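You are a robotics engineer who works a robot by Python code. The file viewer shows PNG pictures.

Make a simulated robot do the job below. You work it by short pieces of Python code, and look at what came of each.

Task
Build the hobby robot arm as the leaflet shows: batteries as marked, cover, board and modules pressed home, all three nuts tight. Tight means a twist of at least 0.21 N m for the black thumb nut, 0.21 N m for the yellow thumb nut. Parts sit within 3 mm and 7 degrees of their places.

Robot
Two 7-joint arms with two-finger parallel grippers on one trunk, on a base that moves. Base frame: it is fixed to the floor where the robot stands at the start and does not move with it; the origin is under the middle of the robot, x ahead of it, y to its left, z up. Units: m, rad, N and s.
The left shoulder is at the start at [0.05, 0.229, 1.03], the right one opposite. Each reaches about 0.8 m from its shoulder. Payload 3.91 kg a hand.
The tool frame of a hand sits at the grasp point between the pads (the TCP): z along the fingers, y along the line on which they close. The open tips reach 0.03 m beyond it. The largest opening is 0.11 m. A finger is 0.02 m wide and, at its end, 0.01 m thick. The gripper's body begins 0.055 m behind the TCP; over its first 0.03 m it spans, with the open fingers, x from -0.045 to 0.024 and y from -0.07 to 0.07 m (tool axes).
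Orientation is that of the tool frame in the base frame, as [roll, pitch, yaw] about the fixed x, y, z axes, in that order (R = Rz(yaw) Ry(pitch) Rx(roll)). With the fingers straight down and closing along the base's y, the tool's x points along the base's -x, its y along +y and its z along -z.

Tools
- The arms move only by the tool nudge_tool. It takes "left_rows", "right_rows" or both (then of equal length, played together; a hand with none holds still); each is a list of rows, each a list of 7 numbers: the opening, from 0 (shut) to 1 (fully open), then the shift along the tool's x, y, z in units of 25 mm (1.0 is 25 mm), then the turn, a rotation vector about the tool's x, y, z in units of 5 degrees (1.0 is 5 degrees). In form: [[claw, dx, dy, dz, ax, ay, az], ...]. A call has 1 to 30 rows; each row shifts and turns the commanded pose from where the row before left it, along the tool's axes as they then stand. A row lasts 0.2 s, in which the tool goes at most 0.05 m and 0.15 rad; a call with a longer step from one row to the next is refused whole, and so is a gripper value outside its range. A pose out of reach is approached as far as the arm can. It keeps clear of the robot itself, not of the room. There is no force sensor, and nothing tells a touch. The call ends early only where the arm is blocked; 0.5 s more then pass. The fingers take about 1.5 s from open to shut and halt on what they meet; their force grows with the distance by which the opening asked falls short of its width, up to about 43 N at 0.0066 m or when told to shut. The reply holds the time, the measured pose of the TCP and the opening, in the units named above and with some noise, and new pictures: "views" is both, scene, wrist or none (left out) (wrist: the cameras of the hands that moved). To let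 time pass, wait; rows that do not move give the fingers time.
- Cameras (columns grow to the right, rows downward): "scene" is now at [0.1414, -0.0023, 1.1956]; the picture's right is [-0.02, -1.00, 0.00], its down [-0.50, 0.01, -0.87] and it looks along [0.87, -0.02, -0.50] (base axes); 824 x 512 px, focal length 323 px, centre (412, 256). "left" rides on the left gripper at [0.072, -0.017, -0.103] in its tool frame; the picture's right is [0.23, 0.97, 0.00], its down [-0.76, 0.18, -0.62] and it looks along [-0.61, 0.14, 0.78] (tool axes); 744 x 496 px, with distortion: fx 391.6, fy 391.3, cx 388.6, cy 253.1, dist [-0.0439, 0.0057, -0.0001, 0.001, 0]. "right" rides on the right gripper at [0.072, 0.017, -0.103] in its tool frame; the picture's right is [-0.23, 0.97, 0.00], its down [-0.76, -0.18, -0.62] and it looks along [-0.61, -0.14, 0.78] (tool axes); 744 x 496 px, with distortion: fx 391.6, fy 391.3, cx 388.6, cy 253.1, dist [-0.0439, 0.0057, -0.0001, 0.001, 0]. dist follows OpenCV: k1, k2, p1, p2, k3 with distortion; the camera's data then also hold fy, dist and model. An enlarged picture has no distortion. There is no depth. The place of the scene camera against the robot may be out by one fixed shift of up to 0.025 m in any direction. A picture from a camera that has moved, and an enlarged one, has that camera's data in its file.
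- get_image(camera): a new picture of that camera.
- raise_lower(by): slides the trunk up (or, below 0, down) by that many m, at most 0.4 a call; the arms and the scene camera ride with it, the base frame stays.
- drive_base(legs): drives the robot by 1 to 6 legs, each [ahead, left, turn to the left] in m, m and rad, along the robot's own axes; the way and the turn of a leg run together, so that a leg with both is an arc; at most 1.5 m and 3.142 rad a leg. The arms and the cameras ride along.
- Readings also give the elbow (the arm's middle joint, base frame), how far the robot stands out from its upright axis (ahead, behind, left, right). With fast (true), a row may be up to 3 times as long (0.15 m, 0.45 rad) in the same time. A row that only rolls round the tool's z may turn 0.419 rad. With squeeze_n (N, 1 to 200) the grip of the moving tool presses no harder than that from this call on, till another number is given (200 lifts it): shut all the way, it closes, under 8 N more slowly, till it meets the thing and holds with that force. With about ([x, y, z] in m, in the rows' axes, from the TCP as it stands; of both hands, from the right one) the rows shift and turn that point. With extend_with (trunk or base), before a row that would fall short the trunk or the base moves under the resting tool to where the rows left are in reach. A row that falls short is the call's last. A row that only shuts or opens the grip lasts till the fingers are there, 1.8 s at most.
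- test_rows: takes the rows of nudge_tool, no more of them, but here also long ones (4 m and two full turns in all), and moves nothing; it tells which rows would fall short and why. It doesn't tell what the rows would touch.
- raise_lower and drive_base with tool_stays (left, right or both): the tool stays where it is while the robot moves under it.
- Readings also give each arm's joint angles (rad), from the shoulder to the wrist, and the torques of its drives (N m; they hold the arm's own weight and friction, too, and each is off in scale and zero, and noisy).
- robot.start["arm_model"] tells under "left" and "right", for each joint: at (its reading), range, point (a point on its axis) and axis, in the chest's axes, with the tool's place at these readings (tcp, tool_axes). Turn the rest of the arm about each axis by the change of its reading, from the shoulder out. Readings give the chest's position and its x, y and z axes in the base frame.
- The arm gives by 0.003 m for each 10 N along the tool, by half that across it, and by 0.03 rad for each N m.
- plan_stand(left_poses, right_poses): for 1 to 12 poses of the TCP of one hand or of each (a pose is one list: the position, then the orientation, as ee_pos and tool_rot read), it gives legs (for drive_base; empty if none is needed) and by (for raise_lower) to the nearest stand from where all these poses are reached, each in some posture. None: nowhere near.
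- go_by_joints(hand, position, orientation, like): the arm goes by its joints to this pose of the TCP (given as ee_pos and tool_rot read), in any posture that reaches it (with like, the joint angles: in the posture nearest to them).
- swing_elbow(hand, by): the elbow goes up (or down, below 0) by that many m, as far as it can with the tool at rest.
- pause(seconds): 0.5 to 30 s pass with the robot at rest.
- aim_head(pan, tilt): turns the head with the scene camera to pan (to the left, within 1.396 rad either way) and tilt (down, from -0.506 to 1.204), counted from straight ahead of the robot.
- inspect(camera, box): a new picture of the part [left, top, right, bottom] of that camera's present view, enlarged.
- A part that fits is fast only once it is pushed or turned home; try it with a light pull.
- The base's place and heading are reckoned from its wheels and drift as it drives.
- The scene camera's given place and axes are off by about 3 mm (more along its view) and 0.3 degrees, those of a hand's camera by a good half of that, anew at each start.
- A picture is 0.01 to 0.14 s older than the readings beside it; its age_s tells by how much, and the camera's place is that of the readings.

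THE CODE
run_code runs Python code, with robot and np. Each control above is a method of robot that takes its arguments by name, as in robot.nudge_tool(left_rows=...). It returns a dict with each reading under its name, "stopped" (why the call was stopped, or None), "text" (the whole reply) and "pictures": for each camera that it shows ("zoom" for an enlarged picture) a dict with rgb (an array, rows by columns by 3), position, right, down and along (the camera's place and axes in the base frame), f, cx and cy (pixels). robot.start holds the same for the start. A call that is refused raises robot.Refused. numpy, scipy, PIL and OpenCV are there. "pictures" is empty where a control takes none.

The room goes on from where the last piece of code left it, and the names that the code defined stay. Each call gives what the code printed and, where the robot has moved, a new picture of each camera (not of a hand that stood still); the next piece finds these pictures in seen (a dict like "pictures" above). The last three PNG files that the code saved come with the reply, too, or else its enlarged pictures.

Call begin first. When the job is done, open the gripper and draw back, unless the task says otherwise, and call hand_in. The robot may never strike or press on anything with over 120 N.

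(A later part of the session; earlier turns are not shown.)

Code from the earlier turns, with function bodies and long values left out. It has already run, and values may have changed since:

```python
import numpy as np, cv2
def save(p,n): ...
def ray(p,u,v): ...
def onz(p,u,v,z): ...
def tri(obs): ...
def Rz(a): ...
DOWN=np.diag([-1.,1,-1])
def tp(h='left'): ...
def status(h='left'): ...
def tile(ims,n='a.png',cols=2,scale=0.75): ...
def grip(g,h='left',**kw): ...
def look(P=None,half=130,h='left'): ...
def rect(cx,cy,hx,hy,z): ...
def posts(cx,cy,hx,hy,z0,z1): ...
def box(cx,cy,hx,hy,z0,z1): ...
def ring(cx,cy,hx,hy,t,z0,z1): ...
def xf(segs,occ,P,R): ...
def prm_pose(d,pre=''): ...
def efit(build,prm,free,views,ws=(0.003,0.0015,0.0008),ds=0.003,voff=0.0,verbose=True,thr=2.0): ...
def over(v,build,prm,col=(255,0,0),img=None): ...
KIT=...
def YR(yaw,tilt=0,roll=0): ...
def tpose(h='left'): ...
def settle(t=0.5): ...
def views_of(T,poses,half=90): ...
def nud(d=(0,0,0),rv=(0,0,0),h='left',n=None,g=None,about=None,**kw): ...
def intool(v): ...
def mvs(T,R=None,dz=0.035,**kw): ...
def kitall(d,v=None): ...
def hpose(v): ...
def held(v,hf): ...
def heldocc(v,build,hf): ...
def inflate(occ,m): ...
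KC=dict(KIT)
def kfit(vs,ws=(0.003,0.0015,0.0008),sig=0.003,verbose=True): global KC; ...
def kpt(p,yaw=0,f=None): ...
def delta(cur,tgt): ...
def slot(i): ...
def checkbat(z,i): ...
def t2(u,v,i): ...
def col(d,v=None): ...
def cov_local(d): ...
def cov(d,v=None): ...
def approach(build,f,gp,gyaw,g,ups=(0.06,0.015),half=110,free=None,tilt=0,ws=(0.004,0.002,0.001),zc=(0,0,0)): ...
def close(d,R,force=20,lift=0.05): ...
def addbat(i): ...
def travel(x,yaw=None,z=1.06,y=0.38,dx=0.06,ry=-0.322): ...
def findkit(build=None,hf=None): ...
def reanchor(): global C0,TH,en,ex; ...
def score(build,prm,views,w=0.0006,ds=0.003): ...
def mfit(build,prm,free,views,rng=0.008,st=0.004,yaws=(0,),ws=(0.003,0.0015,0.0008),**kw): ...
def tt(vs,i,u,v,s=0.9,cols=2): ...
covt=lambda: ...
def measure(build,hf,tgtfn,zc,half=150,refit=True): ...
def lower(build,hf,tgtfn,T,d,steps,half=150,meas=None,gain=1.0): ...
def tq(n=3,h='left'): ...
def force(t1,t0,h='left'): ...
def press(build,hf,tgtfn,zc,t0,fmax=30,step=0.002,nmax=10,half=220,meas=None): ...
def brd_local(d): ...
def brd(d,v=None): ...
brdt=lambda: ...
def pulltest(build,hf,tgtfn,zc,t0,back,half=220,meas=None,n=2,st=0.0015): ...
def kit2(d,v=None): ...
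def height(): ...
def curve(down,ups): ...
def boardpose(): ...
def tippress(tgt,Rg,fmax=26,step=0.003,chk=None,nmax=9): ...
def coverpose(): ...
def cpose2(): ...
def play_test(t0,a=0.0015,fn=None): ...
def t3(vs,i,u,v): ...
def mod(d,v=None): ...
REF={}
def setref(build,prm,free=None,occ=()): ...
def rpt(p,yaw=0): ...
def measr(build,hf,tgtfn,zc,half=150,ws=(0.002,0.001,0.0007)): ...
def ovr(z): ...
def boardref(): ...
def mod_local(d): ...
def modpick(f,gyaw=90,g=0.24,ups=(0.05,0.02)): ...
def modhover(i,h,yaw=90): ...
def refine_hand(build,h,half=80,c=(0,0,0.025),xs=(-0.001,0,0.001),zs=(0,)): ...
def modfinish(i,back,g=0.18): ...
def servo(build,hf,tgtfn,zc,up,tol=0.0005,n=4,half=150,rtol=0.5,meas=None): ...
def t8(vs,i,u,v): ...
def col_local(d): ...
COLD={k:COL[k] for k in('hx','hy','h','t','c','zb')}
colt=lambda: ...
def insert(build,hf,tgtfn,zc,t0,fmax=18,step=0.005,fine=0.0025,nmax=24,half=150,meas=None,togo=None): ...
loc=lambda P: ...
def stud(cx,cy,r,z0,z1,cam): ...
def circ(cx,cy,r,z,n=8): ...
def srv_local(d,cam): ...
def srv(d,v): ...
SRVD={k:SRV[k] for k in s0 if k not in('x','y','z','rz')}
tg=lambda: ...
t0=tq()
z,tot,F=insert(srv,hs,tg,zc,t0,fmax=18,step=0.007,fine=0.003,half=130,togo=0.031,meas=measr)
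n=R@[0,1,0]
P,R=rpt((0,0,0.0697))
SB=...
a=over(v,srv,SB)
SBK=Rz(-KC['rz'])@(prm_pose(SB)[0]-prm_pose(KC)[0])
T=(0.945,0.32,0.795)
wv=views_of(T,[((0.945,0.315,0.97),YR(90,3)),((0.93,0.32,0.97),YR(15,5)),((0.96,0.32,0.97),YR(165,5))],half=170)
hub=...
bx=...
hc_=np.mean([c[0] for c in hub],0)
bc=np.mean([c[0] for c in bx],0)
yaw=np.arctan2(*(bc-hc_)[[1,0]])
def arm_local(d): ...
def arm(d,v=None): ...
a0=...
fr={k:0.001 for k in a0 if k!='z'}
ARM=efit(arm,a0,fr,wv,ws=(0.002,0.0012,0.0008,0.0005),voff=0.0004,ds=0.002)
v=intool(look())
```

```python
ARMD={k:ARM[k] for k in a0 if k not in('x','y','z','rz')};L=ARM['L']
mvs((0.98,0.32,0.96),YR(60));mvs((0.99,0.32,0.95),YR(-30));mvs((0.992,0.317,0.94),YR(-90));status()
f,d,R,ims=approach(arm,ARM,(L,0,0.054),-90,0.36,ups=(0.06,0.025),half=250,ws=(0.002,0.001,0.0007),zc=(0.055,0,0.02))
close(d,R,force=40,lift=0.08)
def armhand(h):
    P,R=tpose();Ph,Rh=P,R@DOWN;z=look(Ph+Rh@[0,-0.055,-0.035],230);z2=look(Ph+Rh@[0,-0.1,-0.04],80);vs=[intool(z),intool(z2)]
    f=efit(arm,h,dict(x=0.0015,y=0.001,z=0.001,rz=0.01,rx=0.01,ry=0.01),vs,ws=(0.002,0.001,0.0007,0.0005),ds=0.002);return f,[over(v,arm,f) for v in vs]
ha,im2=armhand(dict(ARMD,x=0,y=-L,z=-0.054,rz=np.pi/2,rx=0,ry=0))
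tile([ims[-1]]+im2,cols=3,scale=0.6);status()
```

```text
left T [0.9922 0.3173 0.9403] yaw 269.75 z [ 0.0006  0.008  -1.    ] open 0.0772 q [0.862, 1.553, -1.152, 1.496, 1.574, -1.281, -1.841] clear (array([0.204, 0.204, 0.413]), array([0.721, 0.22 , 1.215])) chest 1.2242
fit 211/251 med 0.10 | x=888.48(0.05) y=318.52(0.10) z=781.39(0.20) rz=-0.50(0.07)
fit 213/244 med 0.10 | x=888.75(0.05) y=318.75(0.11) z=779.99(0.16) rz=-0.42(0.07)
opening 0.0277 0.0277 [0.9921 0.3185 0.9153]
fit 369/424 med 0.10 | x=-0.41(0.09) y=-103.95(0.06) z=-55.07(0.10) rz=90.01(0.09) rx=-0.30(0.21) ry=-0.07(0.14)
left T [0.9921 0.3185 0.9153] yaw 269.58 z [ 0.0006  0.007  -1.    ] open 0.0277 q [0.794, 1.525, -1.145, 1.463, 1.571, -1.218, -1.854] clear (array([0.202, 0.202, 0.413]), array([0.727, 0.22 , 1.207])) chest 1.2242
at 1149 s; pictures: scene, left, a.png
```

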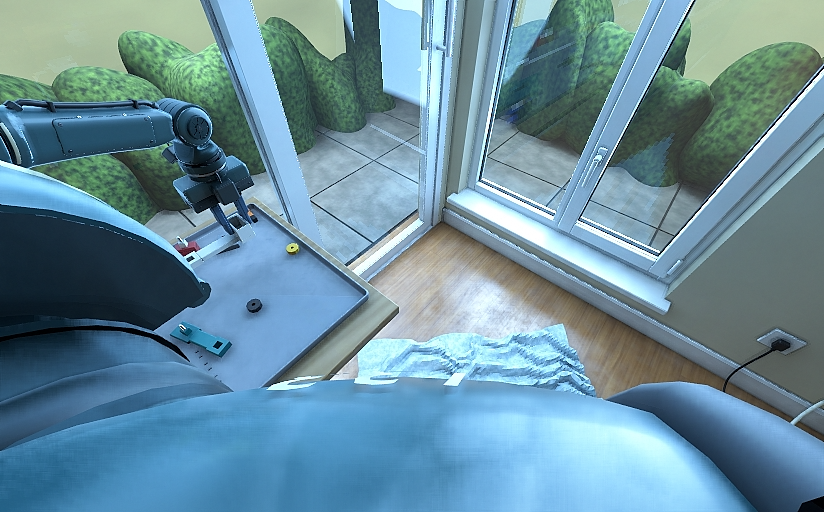

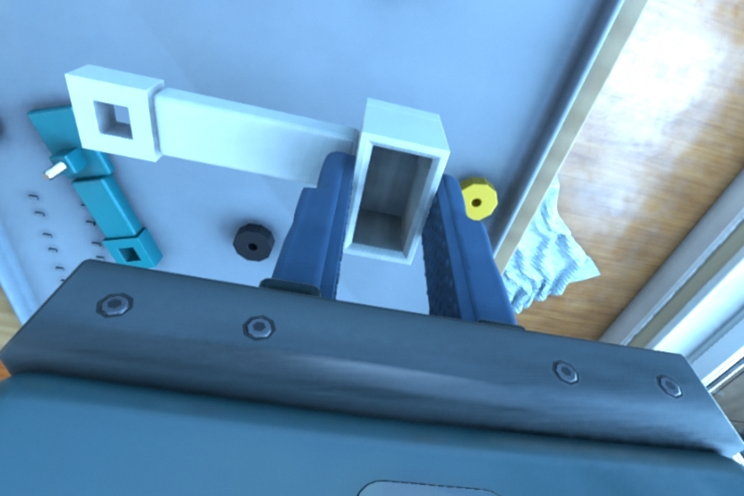

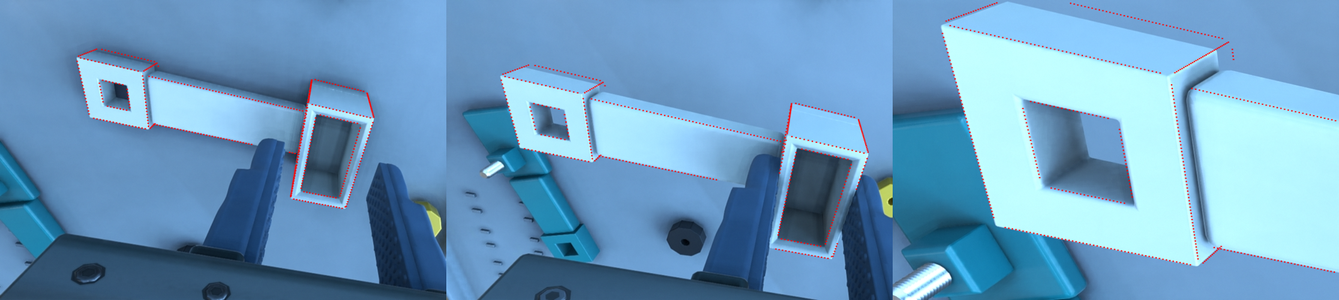

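```python
def arm_local(d):
    segs=rect(0,0,d['a'],d['a'],d['ah'])+rect(0,0,d['a'],d['a'],d['ab'])+posts(0,0,d['a'],d['a'],d['ab'],d['ah'])+rect(0,0,d['o'],d['o'],d['ah'])
    occ=ring(0,0,d['a'],d['a'],d['a']-d['o'],d['ab'],d['ah'])
    x0=d['a'];x1=d['L']-d['bx']
    for s in(-1,1): segs.append((np.array([x0,s*d['w'],d['wh']]),np.array([x1,s*d['w'],d['wh']])))
    occ.append(box((x0+x1)/2,0,(x1-x0)/2,d['w'],d['ab'],d['wh']))
    segs+=rect(d['L'],0,d['bx'],d['by'],d['bh'])+rect(d['L'],0,d['bx'],d['by'],d['bz'])+posts(d['L'],0,d['bx'],d['by'],d['bz'],d['bh'])+rect(d['L'],0,d['bx']-d['t'],d['by']-d['t'],d['bh']-d['c'])
    occ+=ring(d['L'],0,d['bx'],d['by'],d['t'],d['bz'],d['bh']-d['c'])+ring(d['L'],0,d['bx'],d['by'],0.0015,d['bz'],d['bh'])+[box(d['L'],0,d['bx'],d['by'],d['bz'],0.008)]
    return segs,occ+d.get('extra',[])
P,R=tpose();Rh=R@DOWN;vs=[intool(look(P+Rh@[0,-0.055,-0.035],230)),intool(look(P+Rh@[0,-0.1,-0.04],80))]
ha=efit(arm,dict(ha,ab=0.004),dict(x=0.001,y=0.001,z=0.001,rz=0.01,rx=0.01,ry=0.01,ab=0.001,o=0.0003),vs,ws=(0.001,0.0007,0.0005),ds=0.002)
ARMD.update(ab=ha['ab'],o=ha['o']);a=over(vs[1],arm,ha)
mvs((0.97,0.33,1.0));mvs((0.95,0.35,1.03),YR(-10));mvs((0.90,0.37,1.05),YR(70))
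travel(0.42,yaw=90,y=0.40,z=1.07)
mvs((0.405,0.44,1.05),YR(90.8));findkit(arm,ha)
def servoref():
    P,R=kpt((KIT['sx'],KIT['sy'],0.070));setref(srvcol,dict(SRVD,x=P[0],y=P[1],z=P[2],rz=KC['rz']))
def srvcol(d,v):
    P,R=prm_pose(d);a,b=srv_local(d,R.T@(v['position']-P));c,e=xf(*col_local(COLD),np.array([0,0,-0.0705]),np.eye(3))
    s=ring(0,0,KIT['shx'],KIT['shy'],0.005,-0.07,-0.026)
    return xf(a+c,b+e+s,P,R)
servoref()
tg=lambda: rpt((0,0,SRVD['h']-ARMD['ab']),180)
T=tg()[0];mvs(T+[-L,0,0.055+0.06],YR(90.8));settle()
zc=T+[0,0,0.015]
z,cur,d,rv=measr(arm,ha,tg,zc,110)
tile([a,over(intool(z),arm,z['held'],(255,255,0),img=ovr(z))],scale=0.9);status()
```

```text
fit 397/416 med 0.09 | x=-0.41(0.09) y=-103.93(0.06) z=-55.06(0.10) rz=90.03(0.09) rx=-0.30(0.21) ry=-0.08(0.14) ab=5.02(0.29) o=6.12(0.09)
travel q [0.942, 1.99, -1.169, 1.405, 1.833, -1.433, 0.812]
drive None dt 2.1 [ 0.4223 -0.3173  0.    ] 0.1994479347500422
fit 163/185 med 0.12 | x=424.28(0.06) y=436.06(0.09) z=802.82(0.19) rz=0.86(0.05)
ref 465/556 [508.2 481.4 872.8] 1.02 | to go [ -0.27  -0.24 -60.73] [-0.2 -0.1  0.2] | slip [ 0.  -0.2  0. ] [ 0.2 -0.1  0.2] (361/402)
left T [0.4035 0.4808 1.0276] yaw 90.7 z [ 0.0006 -0.001  -1.    ] open 0.0277 q [0.998, 1.857, -1.389, 0.906, 1.927, -1.382, 0.412] clear (array([0.209, 0.207, 0.275]), array([0.306, 0.201, 1.267])) chest 1.2271
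at 1163 s; pictures: scene, right, left, a.png
```

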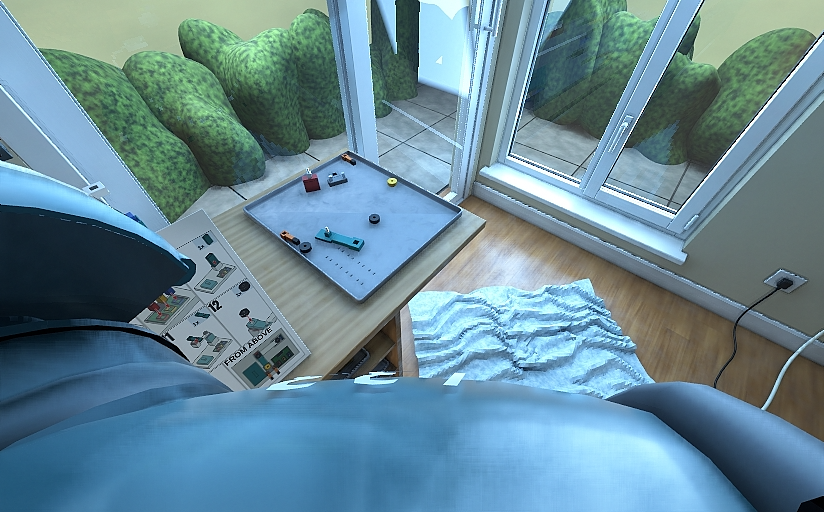

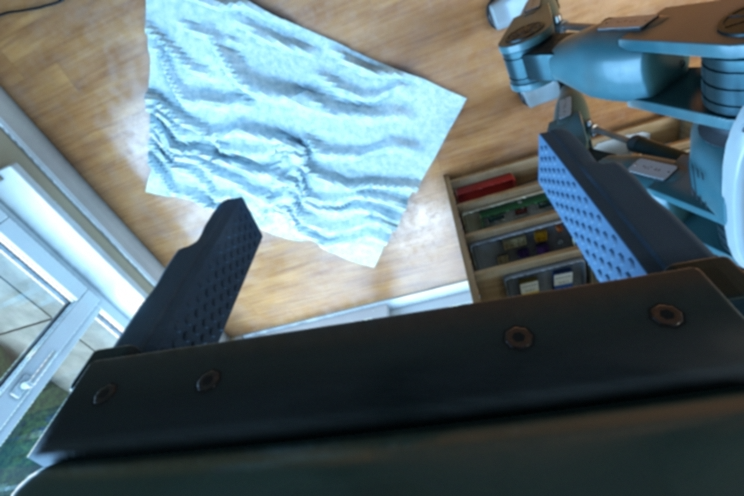

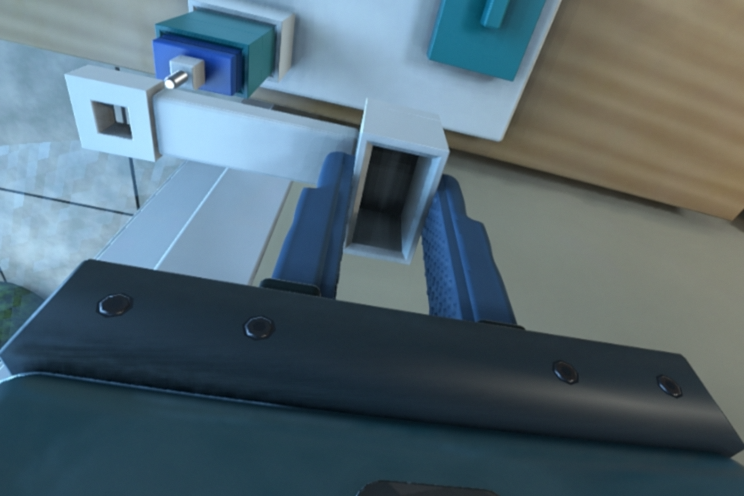

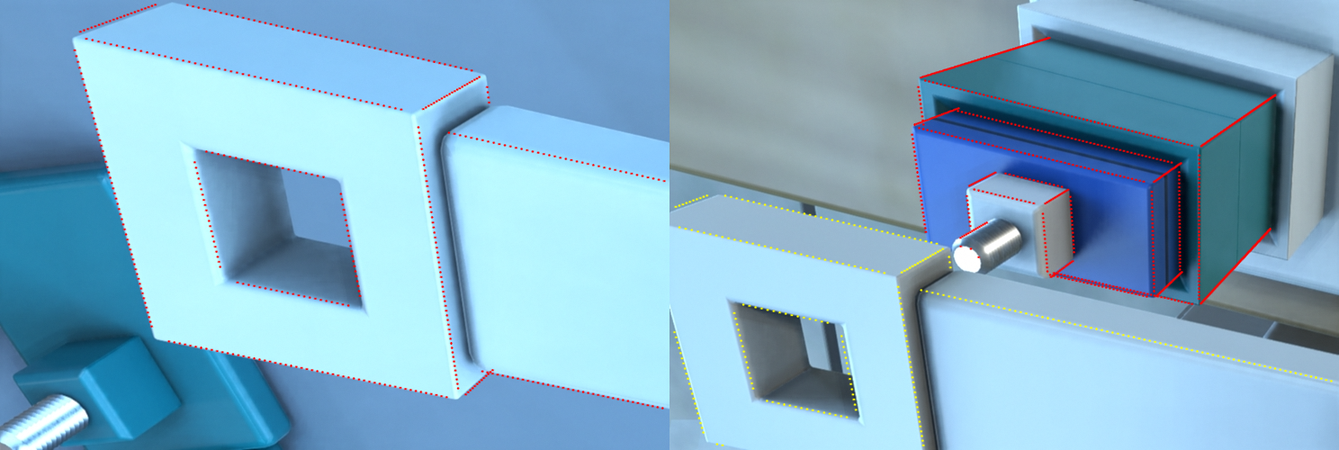

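```python
z,cur,d,rv=servo(arm,ha,tg,zc,0.034,half=110,rtol=0.5,meas=measr)
z1=z
z,cur,d,rv=servo(arm,ha,tg,zc,0.019,half=110,rtol=0.5,meas=measr,tol=0.0004)
tile([over(intool(k),arm,k['held'],(255,255,0),img=ovr(k)) for k in(z1,z)],scale=0.9);status()
```

```text
ref 466/556 [508.1 481.4 872.9] 1.03 | to go [ -0.3   -0.26 -60.65] [-0.2 -0.1  0.2] | slip [ 0.  -0.2  0. ] [ 0.2 -0.1  0.2] (359/401)
ref 352/396 [507.8 480.9 873. ] 1.08 | to go [ -0.51  -0.83 -33.88] [-0.2 -0.1  0.3] | slip [ 0.1 -0.2 -0. ] [ 0.1 -0.1  0.2] (394/429)
ref 336/388 [508.2 482.2 873. ] 1.08 | to go [  0.29  -0.21 -33.95] [-0.2 -0.1  0.3] | slip [ 0.1 -0.2  0. ] [ 0.1 -0.1  0.2] (388/427)
ref 335/386 [508.2 482.2 873. ] 1.1 | to go [  0.29  -0.21 -33.96] [-0.2 -0.1  0.3] | slip [ 0.1 -0.2  0. ] [ 0.2 -0.2  0.2] (391/427)
ref 268/305 [508.  481.5 872.7] 1.17 | to go [  0.49   1.01 -18.69] [-0.1 -0.   0.4] | slip [ 0.1 -0.2  0. ] [ 0.2 -0.1  0.2] (393/434)
ref 278/316 [508.1 480.7 872.9] 1.09 | to go [  0.03  -0.44 -19.85] [-0.2 -0.  -0.2] | slip [ 0.1 -0.2 -0. ] [ 0.2 -0.1  0.2] (400/434)
ref 284/318 [508.4 481.6 873. ] 1.09 | to go [ -0.04  -0.49 -18.69] [-0.2 -0.1 -0.2] | slip [ 0.1 -0.2 -0. ] [ 0.1 -0.1  0.2] (396/434)
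left T [0.4046 0.4796 0.9851] yaw 91.27 z [ 0.0006 -0.001  -1.    ] open 0.0277 q [1.014, 1.819, -1.543, 0.894, 2.012, -1.269, 0.4] clear (array([0.2  , 0.192, 0.274]), array([0.314, 0.205, 1.258])) chest 1.2271
at 1171 s; pictures: scene, left, a.png
```

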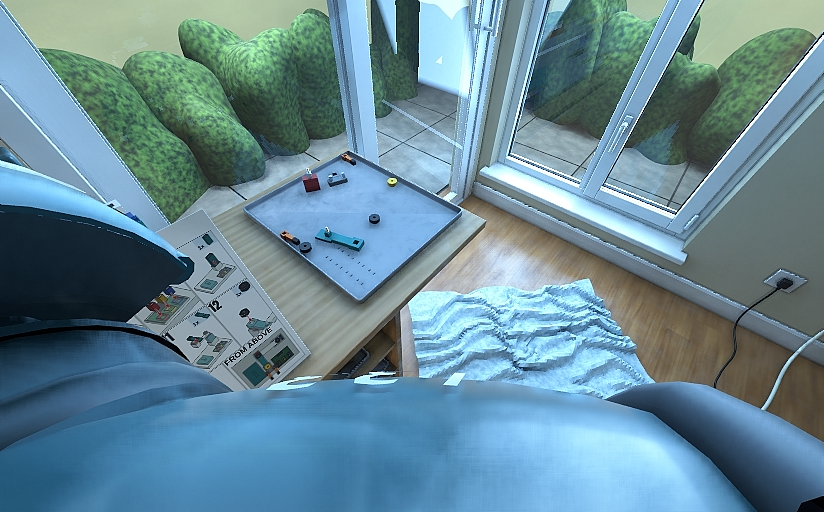

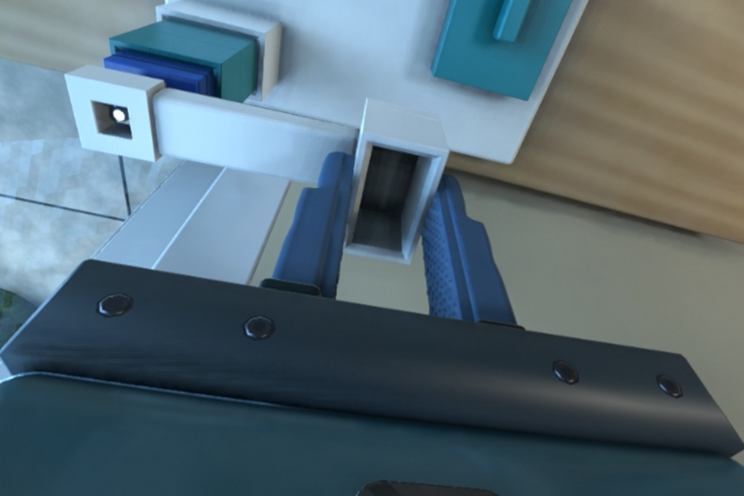

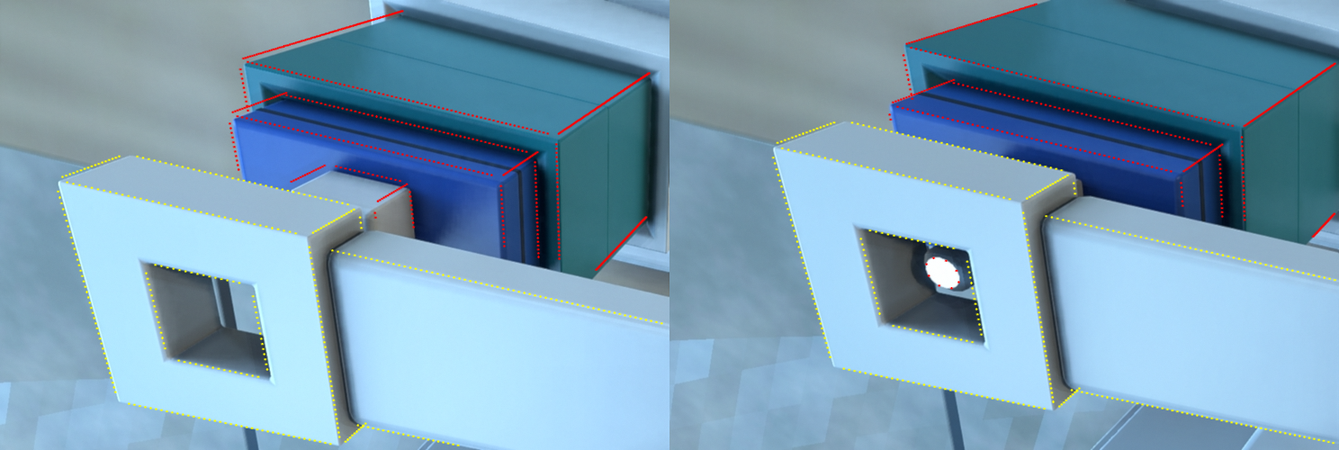

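```python
status()
```

```text
left T [0.4046 0.4796 0.9851] yaw 91.27 z [ 0.0006 -0.001  -1.    ] open 0.0277 q [1.014, 1.819, -1.543, 0.894, 2.012, -1.269, 0.4] clear (array([0.2  , 0.192, 0.274]), array([0.314, 0.205, 1.258])) chest 1.2271
at 1171 s; pictures: none, as the robot has not moved
```

```python
t0=tq(); zs,d=lower(arm,ha,tg,zc,d,(0.015,0.011),half=110,gain=0.6,meas=measr)
print(force(tq(),t0))
z,tot,F=insert(arm,ha,tg,zc,t0,fmax=6,half=110,togo=-d[2],meas=measr)
tile([ovr(zs[0]),ovr(z),z['rgb'],z['full']['rgb']],cols=2)
```

```text
ref 255/294 [508.  480.8 872.5] 1.21 | to go [ -0.25  -0.02 -14.52] [-0.2 -0.1 -0.1] | slip [ 0.1 -0.2 -0. ] [ 0.2 -0.2  0.2] (402/433)
ref 227/258 [507.8 481.7 872.9] 1.15 | to go [ -0.06   0.06 -10.17] [-0.2 -0.1 -0.2] | slip [ 0.1 -0.2  0. ] [ 0.2 -0.2  0.3] (380/423)
[-0.4283 -0.1763 -0.3559]
pushed 5.0 F [ 0.3 -0.1  0.5] ref 205/238 [508.6 481.5 872.8] 1.14 | to go [ 0.09  0.07 -5.8 ] [-0.2 -0.  -0.1] | slip [ 0.2 -0.2 -0. ] [ 0.2 -0.2  0.3] (381/417)
pushed 7.5 F [-0.1 -0.  -0.1] ref 192/221 [507.8 481.5 872.6] 1.09 | to go [ 0.29  0.14 -3.31] [-0.2 -0.  -0.2] | slip [ 0.2 -0.2  0. ] [ 0.1 -0.1  0.3] (378/417)
pushed 10.0 F [-0.3 -0.2  0. ] ref 188/219 [508.  482.9 872.9] 1.08 | to go [ 0.27  0.16 -1.33] [-0.2 -0.1 -0.2] | slip [ 0.1 -0.2  0. ] [ 0.2 -0.1  0.3] (372/413)
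pushed 12.5 F [0.3 0.1 4.4] ref 179/212 [508.  481.7 872.8] 1.01 | to go [ 0.56  0.53 -1.86] [-0.2  0.4 -0.3] | slip [ 0.1 -0.2  0.1] [ 0.2 -0.1  0.3] (378/416)
pushed 15.0 F [ 0.2 -0.1  7.8] ref 178/210 [508.4 481.5 872. ] 1.13 | to go [ 0.21  0.41 -1.56] [-0.4  0.9 -0.3] | slip [ 0.2 -0.2  0.1] [ 0.2 -0.2  0.3] (372/407)
at 1185 s; pictures: scene, left, a.png
```

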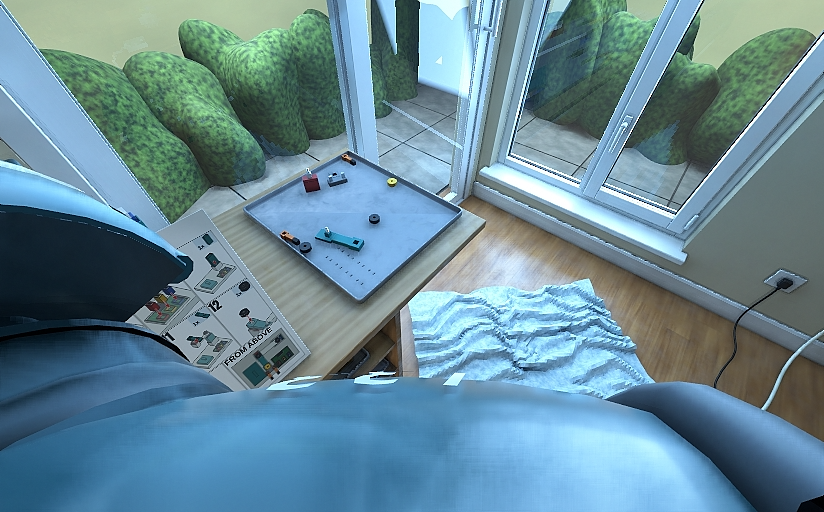

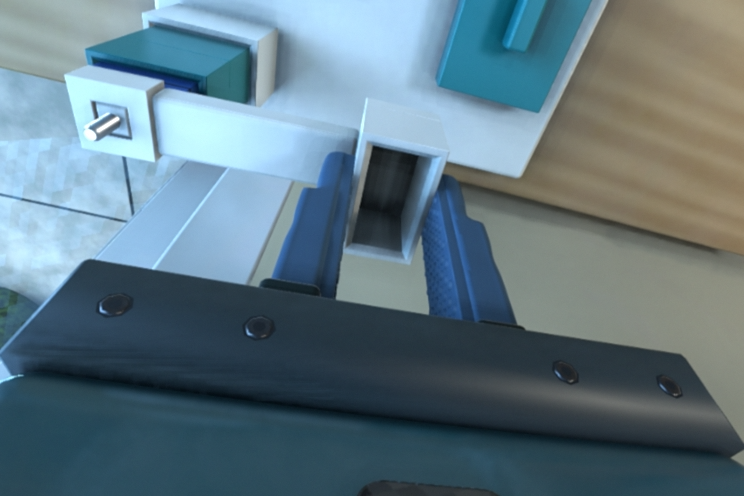

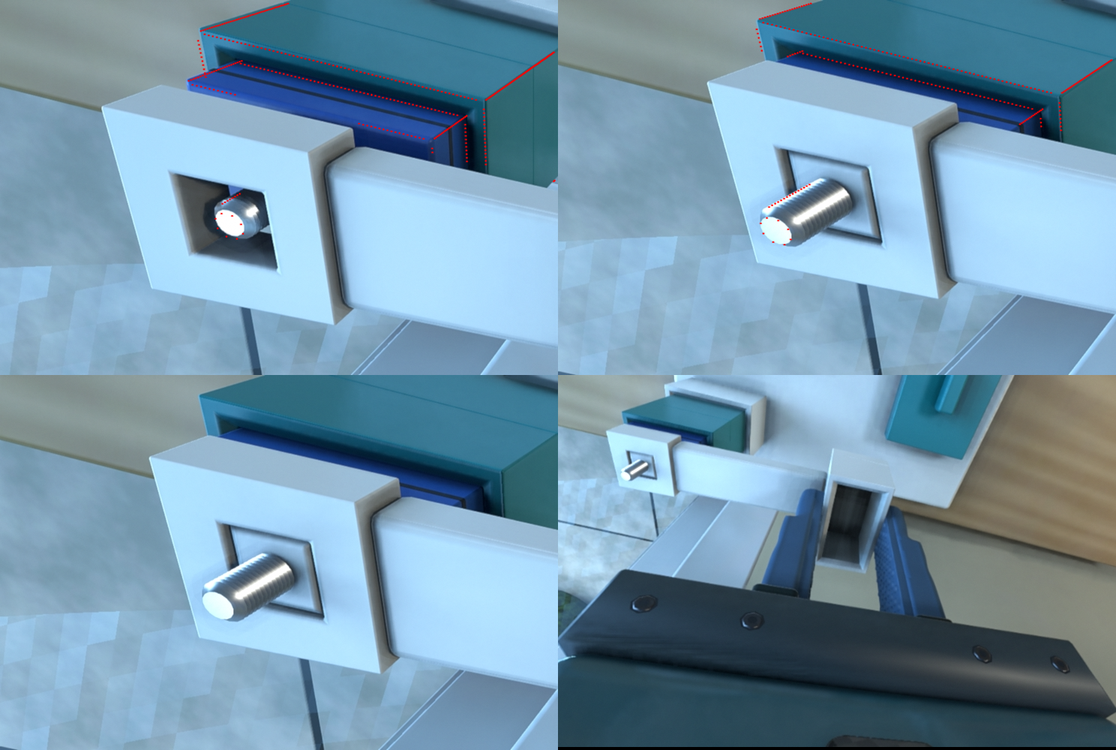

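```python
nud((0,0,0.0035));print(force(tq(),t0));z1=measr(arm,ha,tg,zc,110)[0]
grip(0.36);settle();z2=look(zc,160)
nud((0,0,0.05),n=3);settle();z3=look(zc+[-0.04,0,0],200)
status()
tile([z1['rgb'],z2['rgb'],z3['rgb'],z3['full']['rgb']],cols=2)
```

```text
[-0.4041 -0.3868  3.6973]
ref 182/211 [508.7 481.4 872.4] 0.97 | to go [ 0.42  0.51 -1.68] [-0.2  0.2 -0.3] | slip [ 0.2 -0.2  0.1] [ 0.1 -0.1  0.3] (370/414)
left T [0.4042 0.4799 1.0154] yaw 91.27 z [-0.0015 -0.006  -1.    ] open 0.0395 q [1.0, 1.848, -1.428, 0.904, 1.951, -1.358, 0.417] clear (array([0.206, 0.203, 0.276]), array([0.309, 0.203, 1.264])) chest 1.2262
at 1189 s; pictures: scene, left, a.png
```

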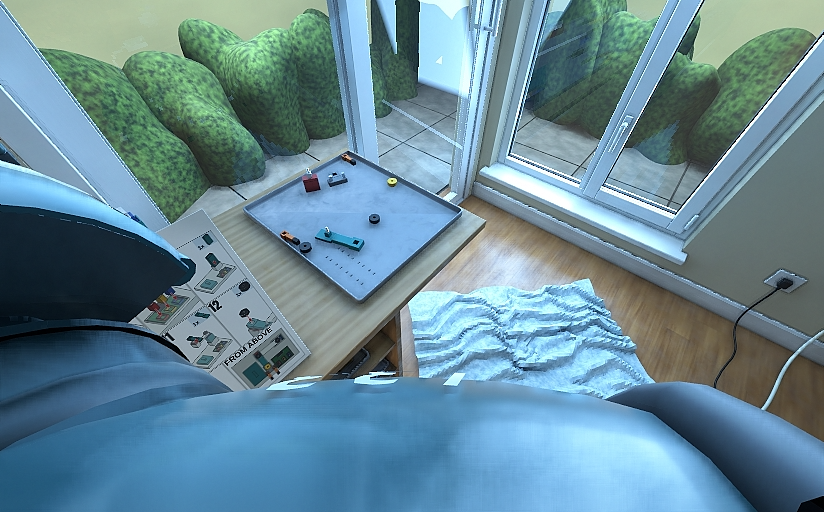

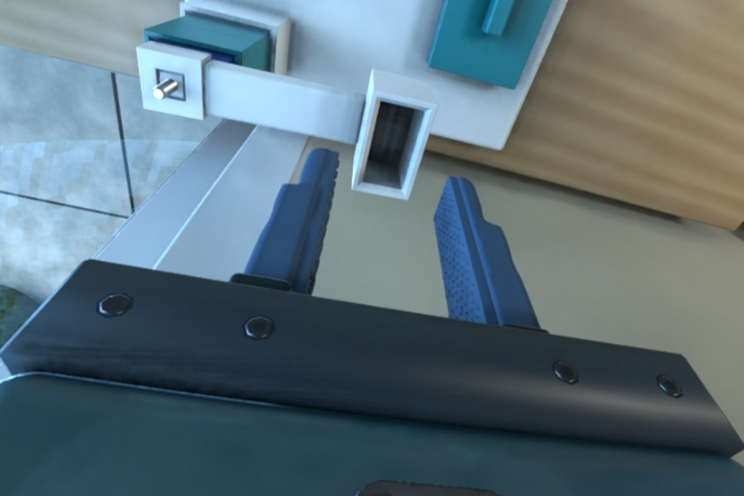

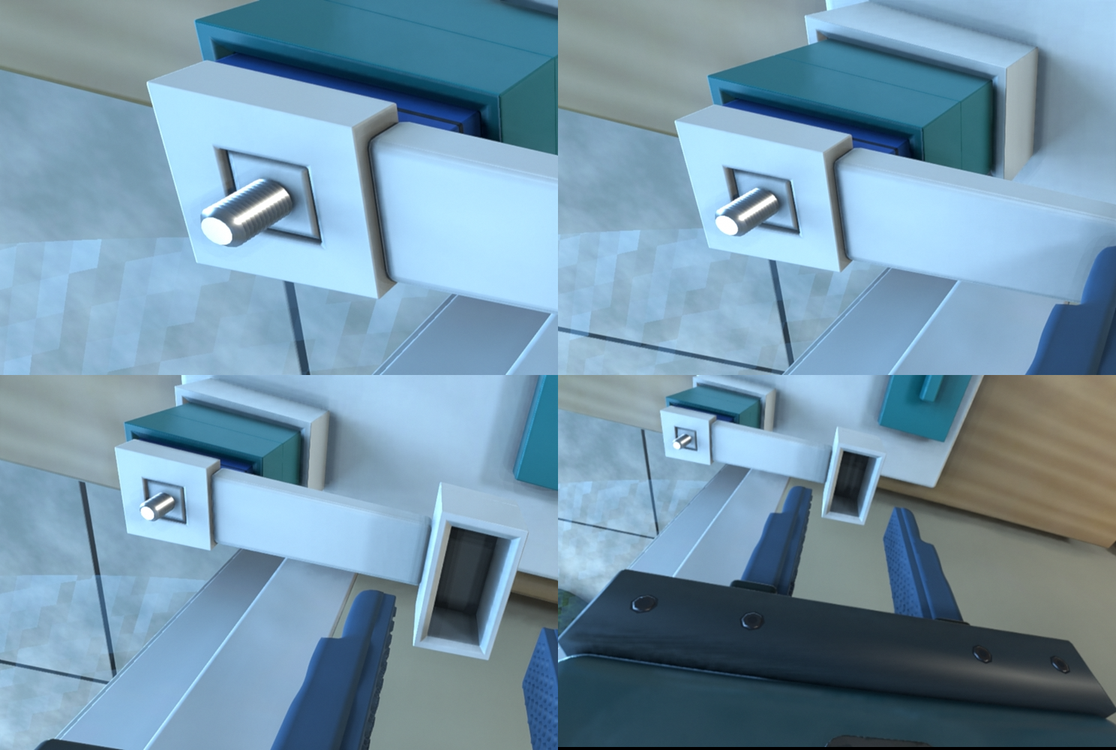

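```python
mvs((0.42,0.44,1.03));
hubT=np.array([0.5085,0.4813,0.925])
mvs((0.53,0.43,1.02),YR(120));settle();va=look(hubT,90)
mvs((0.575,0.44,0.97),YR(155));settle();vb=look(hubT,90)
status()
tile([va,vb,va['full'],vb['full']],cols=2)
```

```text
left T [0.5746 0.44   0.9709] yaw 154.93 z [ 0.0011 -0.0023 -1.    ] open 0.0395 q [0.862, 1.583, -1.127, 1.037, 1.719, -1.349, 1.941] clear (array([0.167, 0.165, 0.233]), array([0.376, 0.224, 1.223])) chest 1.2262
at 1195 s; pictures: scene, left, a.png
```

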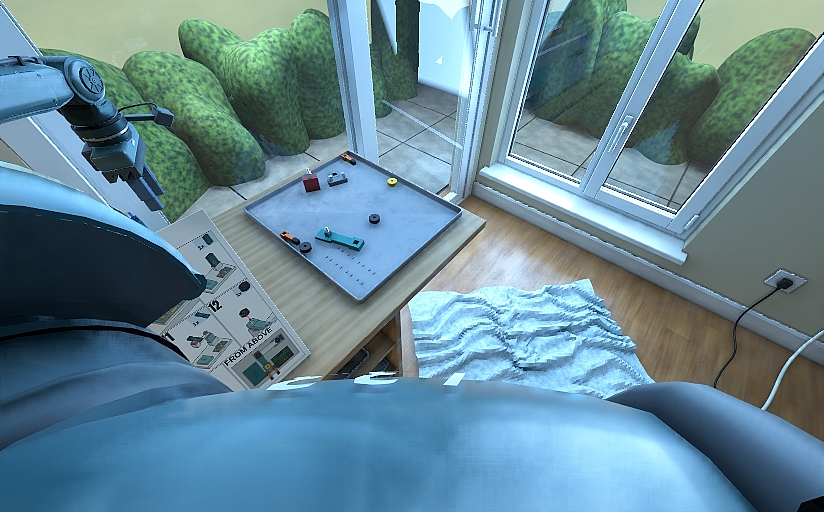

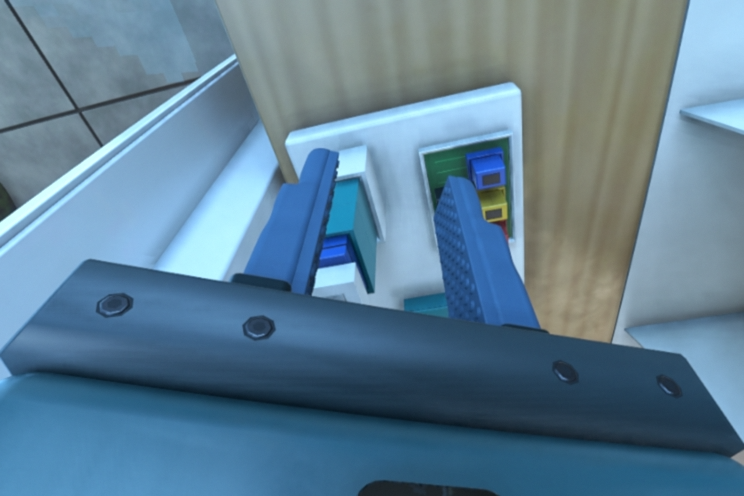

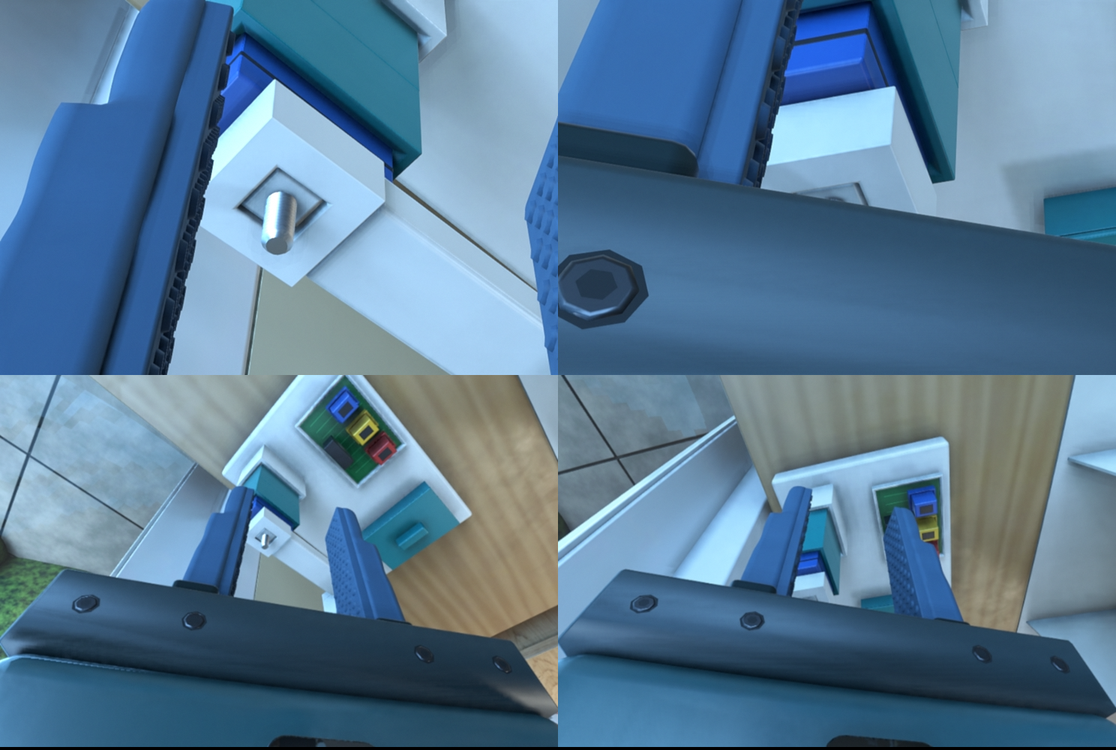

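```python
# arm + stud model (origin as arm's)
STUDTOP=SRVD['th']-SRVD['h']+ARMD['ab']
def armst(d,v):
    P,R=prm_pose(d);a,b=arm_local(d);cam=R.T@(v['position']-P)
    s,o=stud(0,0,SRVD['r'],d['ah'],STUDTOP,cam)
    return xf(a+s+circ(0,0,SRVD['rt'],STUDTOP),b+o,P,R)
P,R=tg()
fa=efit(armst,dict(ARMD,x=P[0],y=P[1],z=P[2],rx=0,ry=0,rz=REF['prm']['rz']+np.pi),dict(x=0.002,y=0.002,z=0.002,rz=0.02,ry=0.02,rx=0.02),[z2,z3,va,z2['full'],va['full']],voff=0.0006)
print(P)
tile([over(w,armst,fa) for w in fa['_views'][:4]])
```

```text
fit 664/770 med 0.13 | x=508.57(0.28) y=481.34(0.29) z=912.36(0.34) rz=180.68(0.08) ry=2.47(0.13) rx=-0.12(0.20)
[0.5087 0.4814 0.9107]
at 1195 s; pictures: a.png
```

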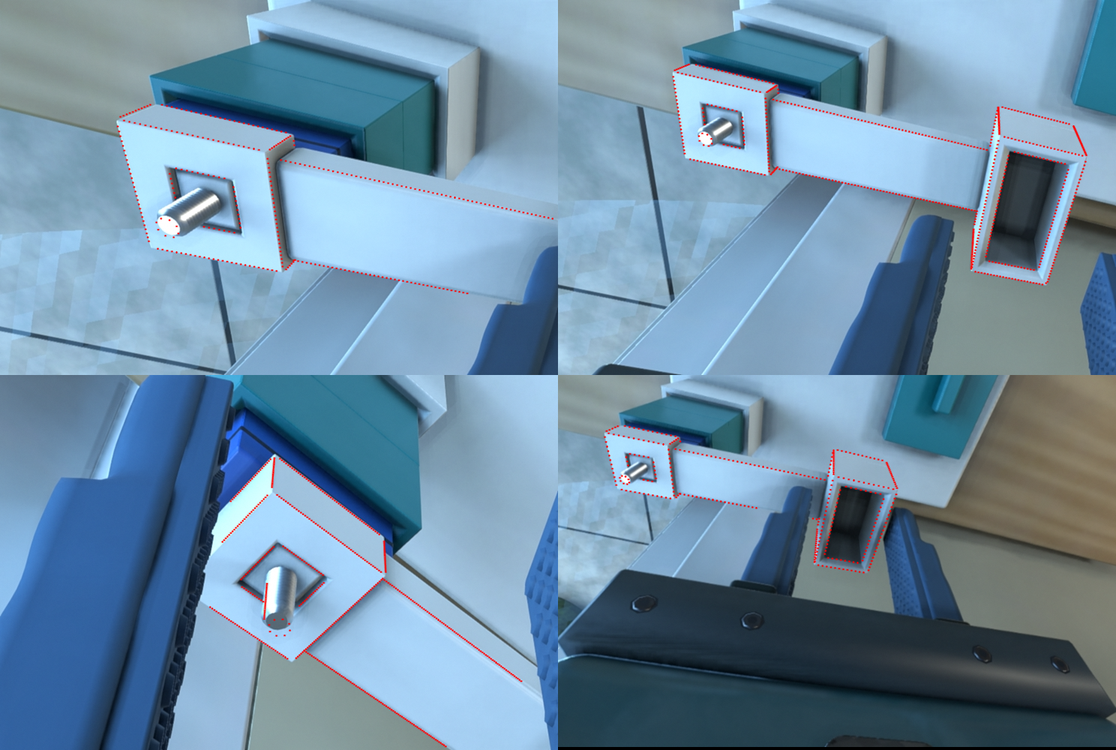

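```python
mvs((0.55,0.44,1.02),YR(125));grip(0.135);mvs((0.5086,0.4813,0.995),YR(91));settle()
def fitarm(half=200,prm=None,v=None,fr=None):
    v=v or look(hubT+[-0.04,0,0],half)
    f=efit(armst,prm or fa,fr or dict(x=0.002,y=0.002,z=0.002,rz=0.02,ry=0.02,rx=0.005),[v,v['full']],ws=(0.002,0.001,0.0007));return f,v
f1,v1=fitarm()
out=[]
def chk():
    f,v=fitarm();out.append((f,v));return v
tgt=np.array([f1['x'],f1['y'],f1['z']+ARMD['ah']+0.031])
tippress(tgt+tp()-v1['pose'][0],YR(91),fmax=16,chk=chk)
nud((0,0,0.015));settle()
f2,v2=fitarm()
tile([over(v1,armst,f1),over(out[0][1],armst,out[0][0]),over(v2,armst,f2),v2['full']])
```

```text
fit 390/470 med 0.11 | x=509.35(0.12) y=480.45(0.15) z=913.97(0.35) rz=180.71(0.09) ry=2.40(0.20) rx=0.01(0.17)
3.0 [ 0.1 -0.1 -0.8] 961.5 | 6.0 [1.5 0.6 2. ] 959.2 | 9.0 [ 2.4 -0.8  7.7] 959.1 | 12.0 [ 2.2 -1.  13.3] 958.9 | 15.0 [ 2.5 -0.9 17.7] 958.9 | 
fit 337/398 med 0.11 | x=509.02(0.15) y=480.18(0.18) z=912.11(0.34) rz=180.87(0.10) ry=0.80(0.19) rx=-0.18(0.16)
fit 384/462 med 0.11 | x=509.75(0.12) y=480.56(0.16) z=914.62(0.36) rz=180.69(0.09) ry=2.34(0.20) rx=-0.04(0.16)
at 1211 s; pictures: scene, left, a.png
```

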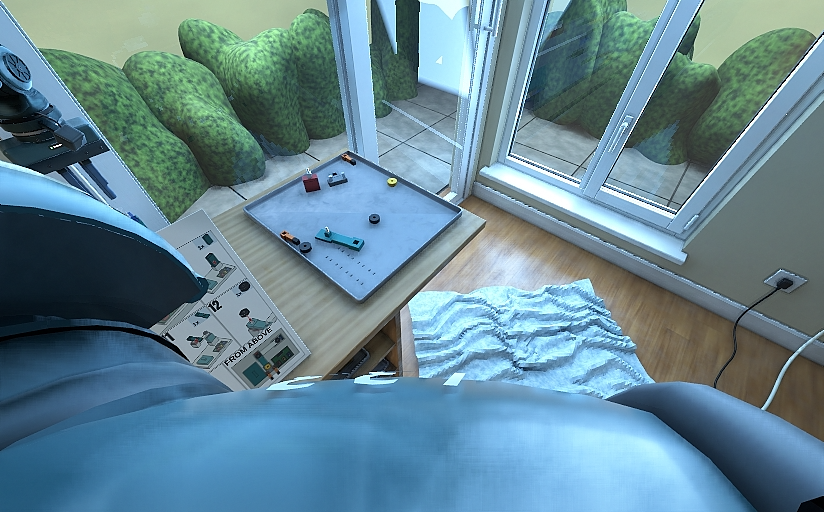

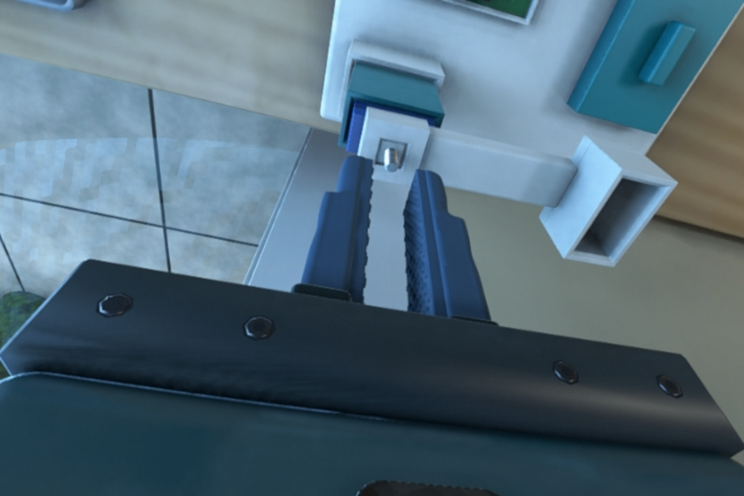

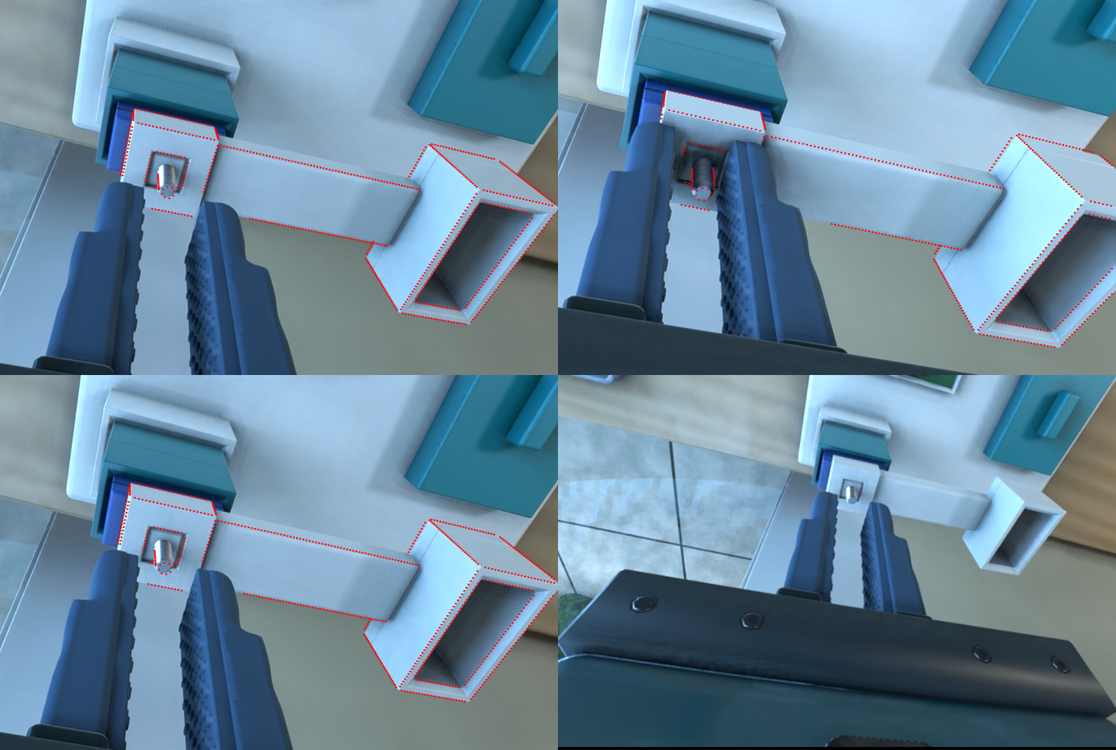

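```python
KC['extra']=KC['extra']+[box(KIT['sx']-0.05,KIT['sy'],0.066,0.015,0.105,0.13),box(KIT['sx']-0.1038,KIT['sy'],0.016,0.026,0.10,0.15)]
mvs((0.47,0.42,1.04),YR(90));v=findkit();print({k:KC[k] for k in('x','y','z','rz')});reanchor()
travel(0.80,yaw=90,z=1.07,y=0.40)
grip(0.5)
NA=np.array([0.920,0.208,0.79])
mvs((0.90,0.25,1.0),YR(90));mvs((0.92,0.22,0.90),YR(90));settle();v0=look(NA,90)
status()
tile([over(v,kitall,KC),v0,v0['full']])
```

```text
fit 231/283 med 0.15 | x=425.42(0.05) y=434.96(0.06) z=803.47(0.14) rz=0.92(0.03)
{'x': np.float64(0.4254150115614566), 'y': np.float64(0.4349565432292839), 'z': np.float64(0.8034677757085141), 'rz': np.float64(0.015983900741410824)}
robot at [ 0.4208 -0.3185  0.    ] 0.1987516092959012
travel q [0.92, 2.005, -1.173, 1.414, 1.861, -1.41, 0.805]
drive None dt 2.5 [ 0.7926 -0.3234  0.    ] 0.19575160929590119
left T [0.9212 0.219  0.9008] yaw 90.38 z [-0.0036 -0.004  -1.    ] open 0.0547 q [0.759, 1.864, -1.436, 2.012, 1.492, -0.895, 1.566] clear (array([0.245, 0.236, 0.329]), array([0.69 , 0.198, 1.281])) chest 1.2277
at 1225 s; pictures: scene, right, left, a.png
```

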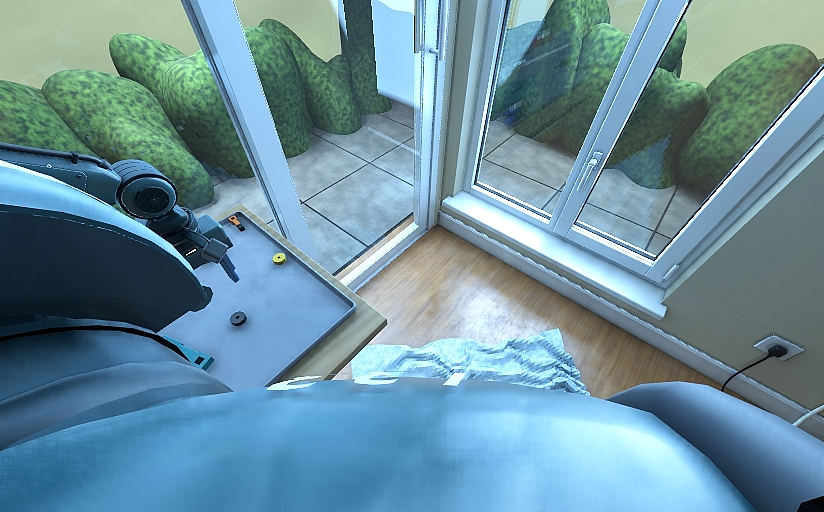

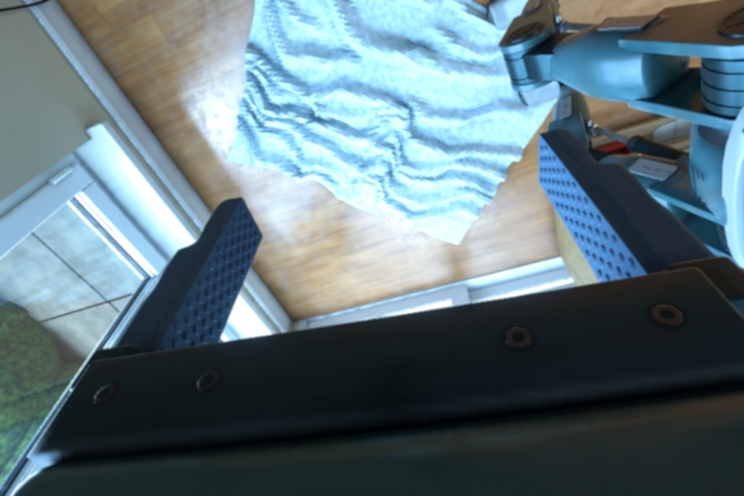

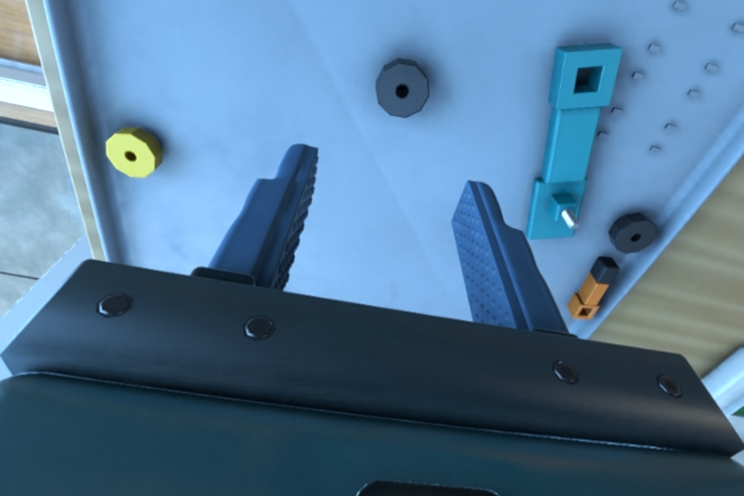

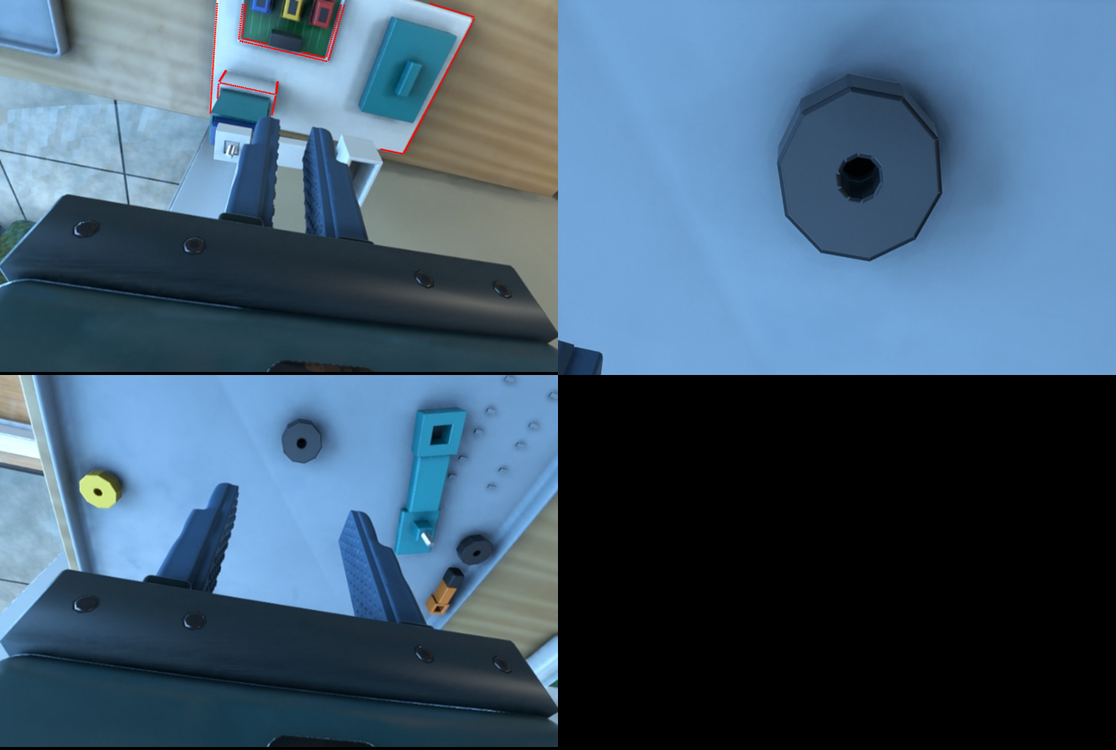

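```python
vs=[v0]+views_of(NA,[((0.92,0.175,0.85),YR(90)),((0.885,0.20,0.85),YR(50)),((0.955,0.20,0.85),YR(130))],half=70)
tile(vs,scale=0.9)
```

```text
at 1232 s; pictures: scene, left, a.png
```

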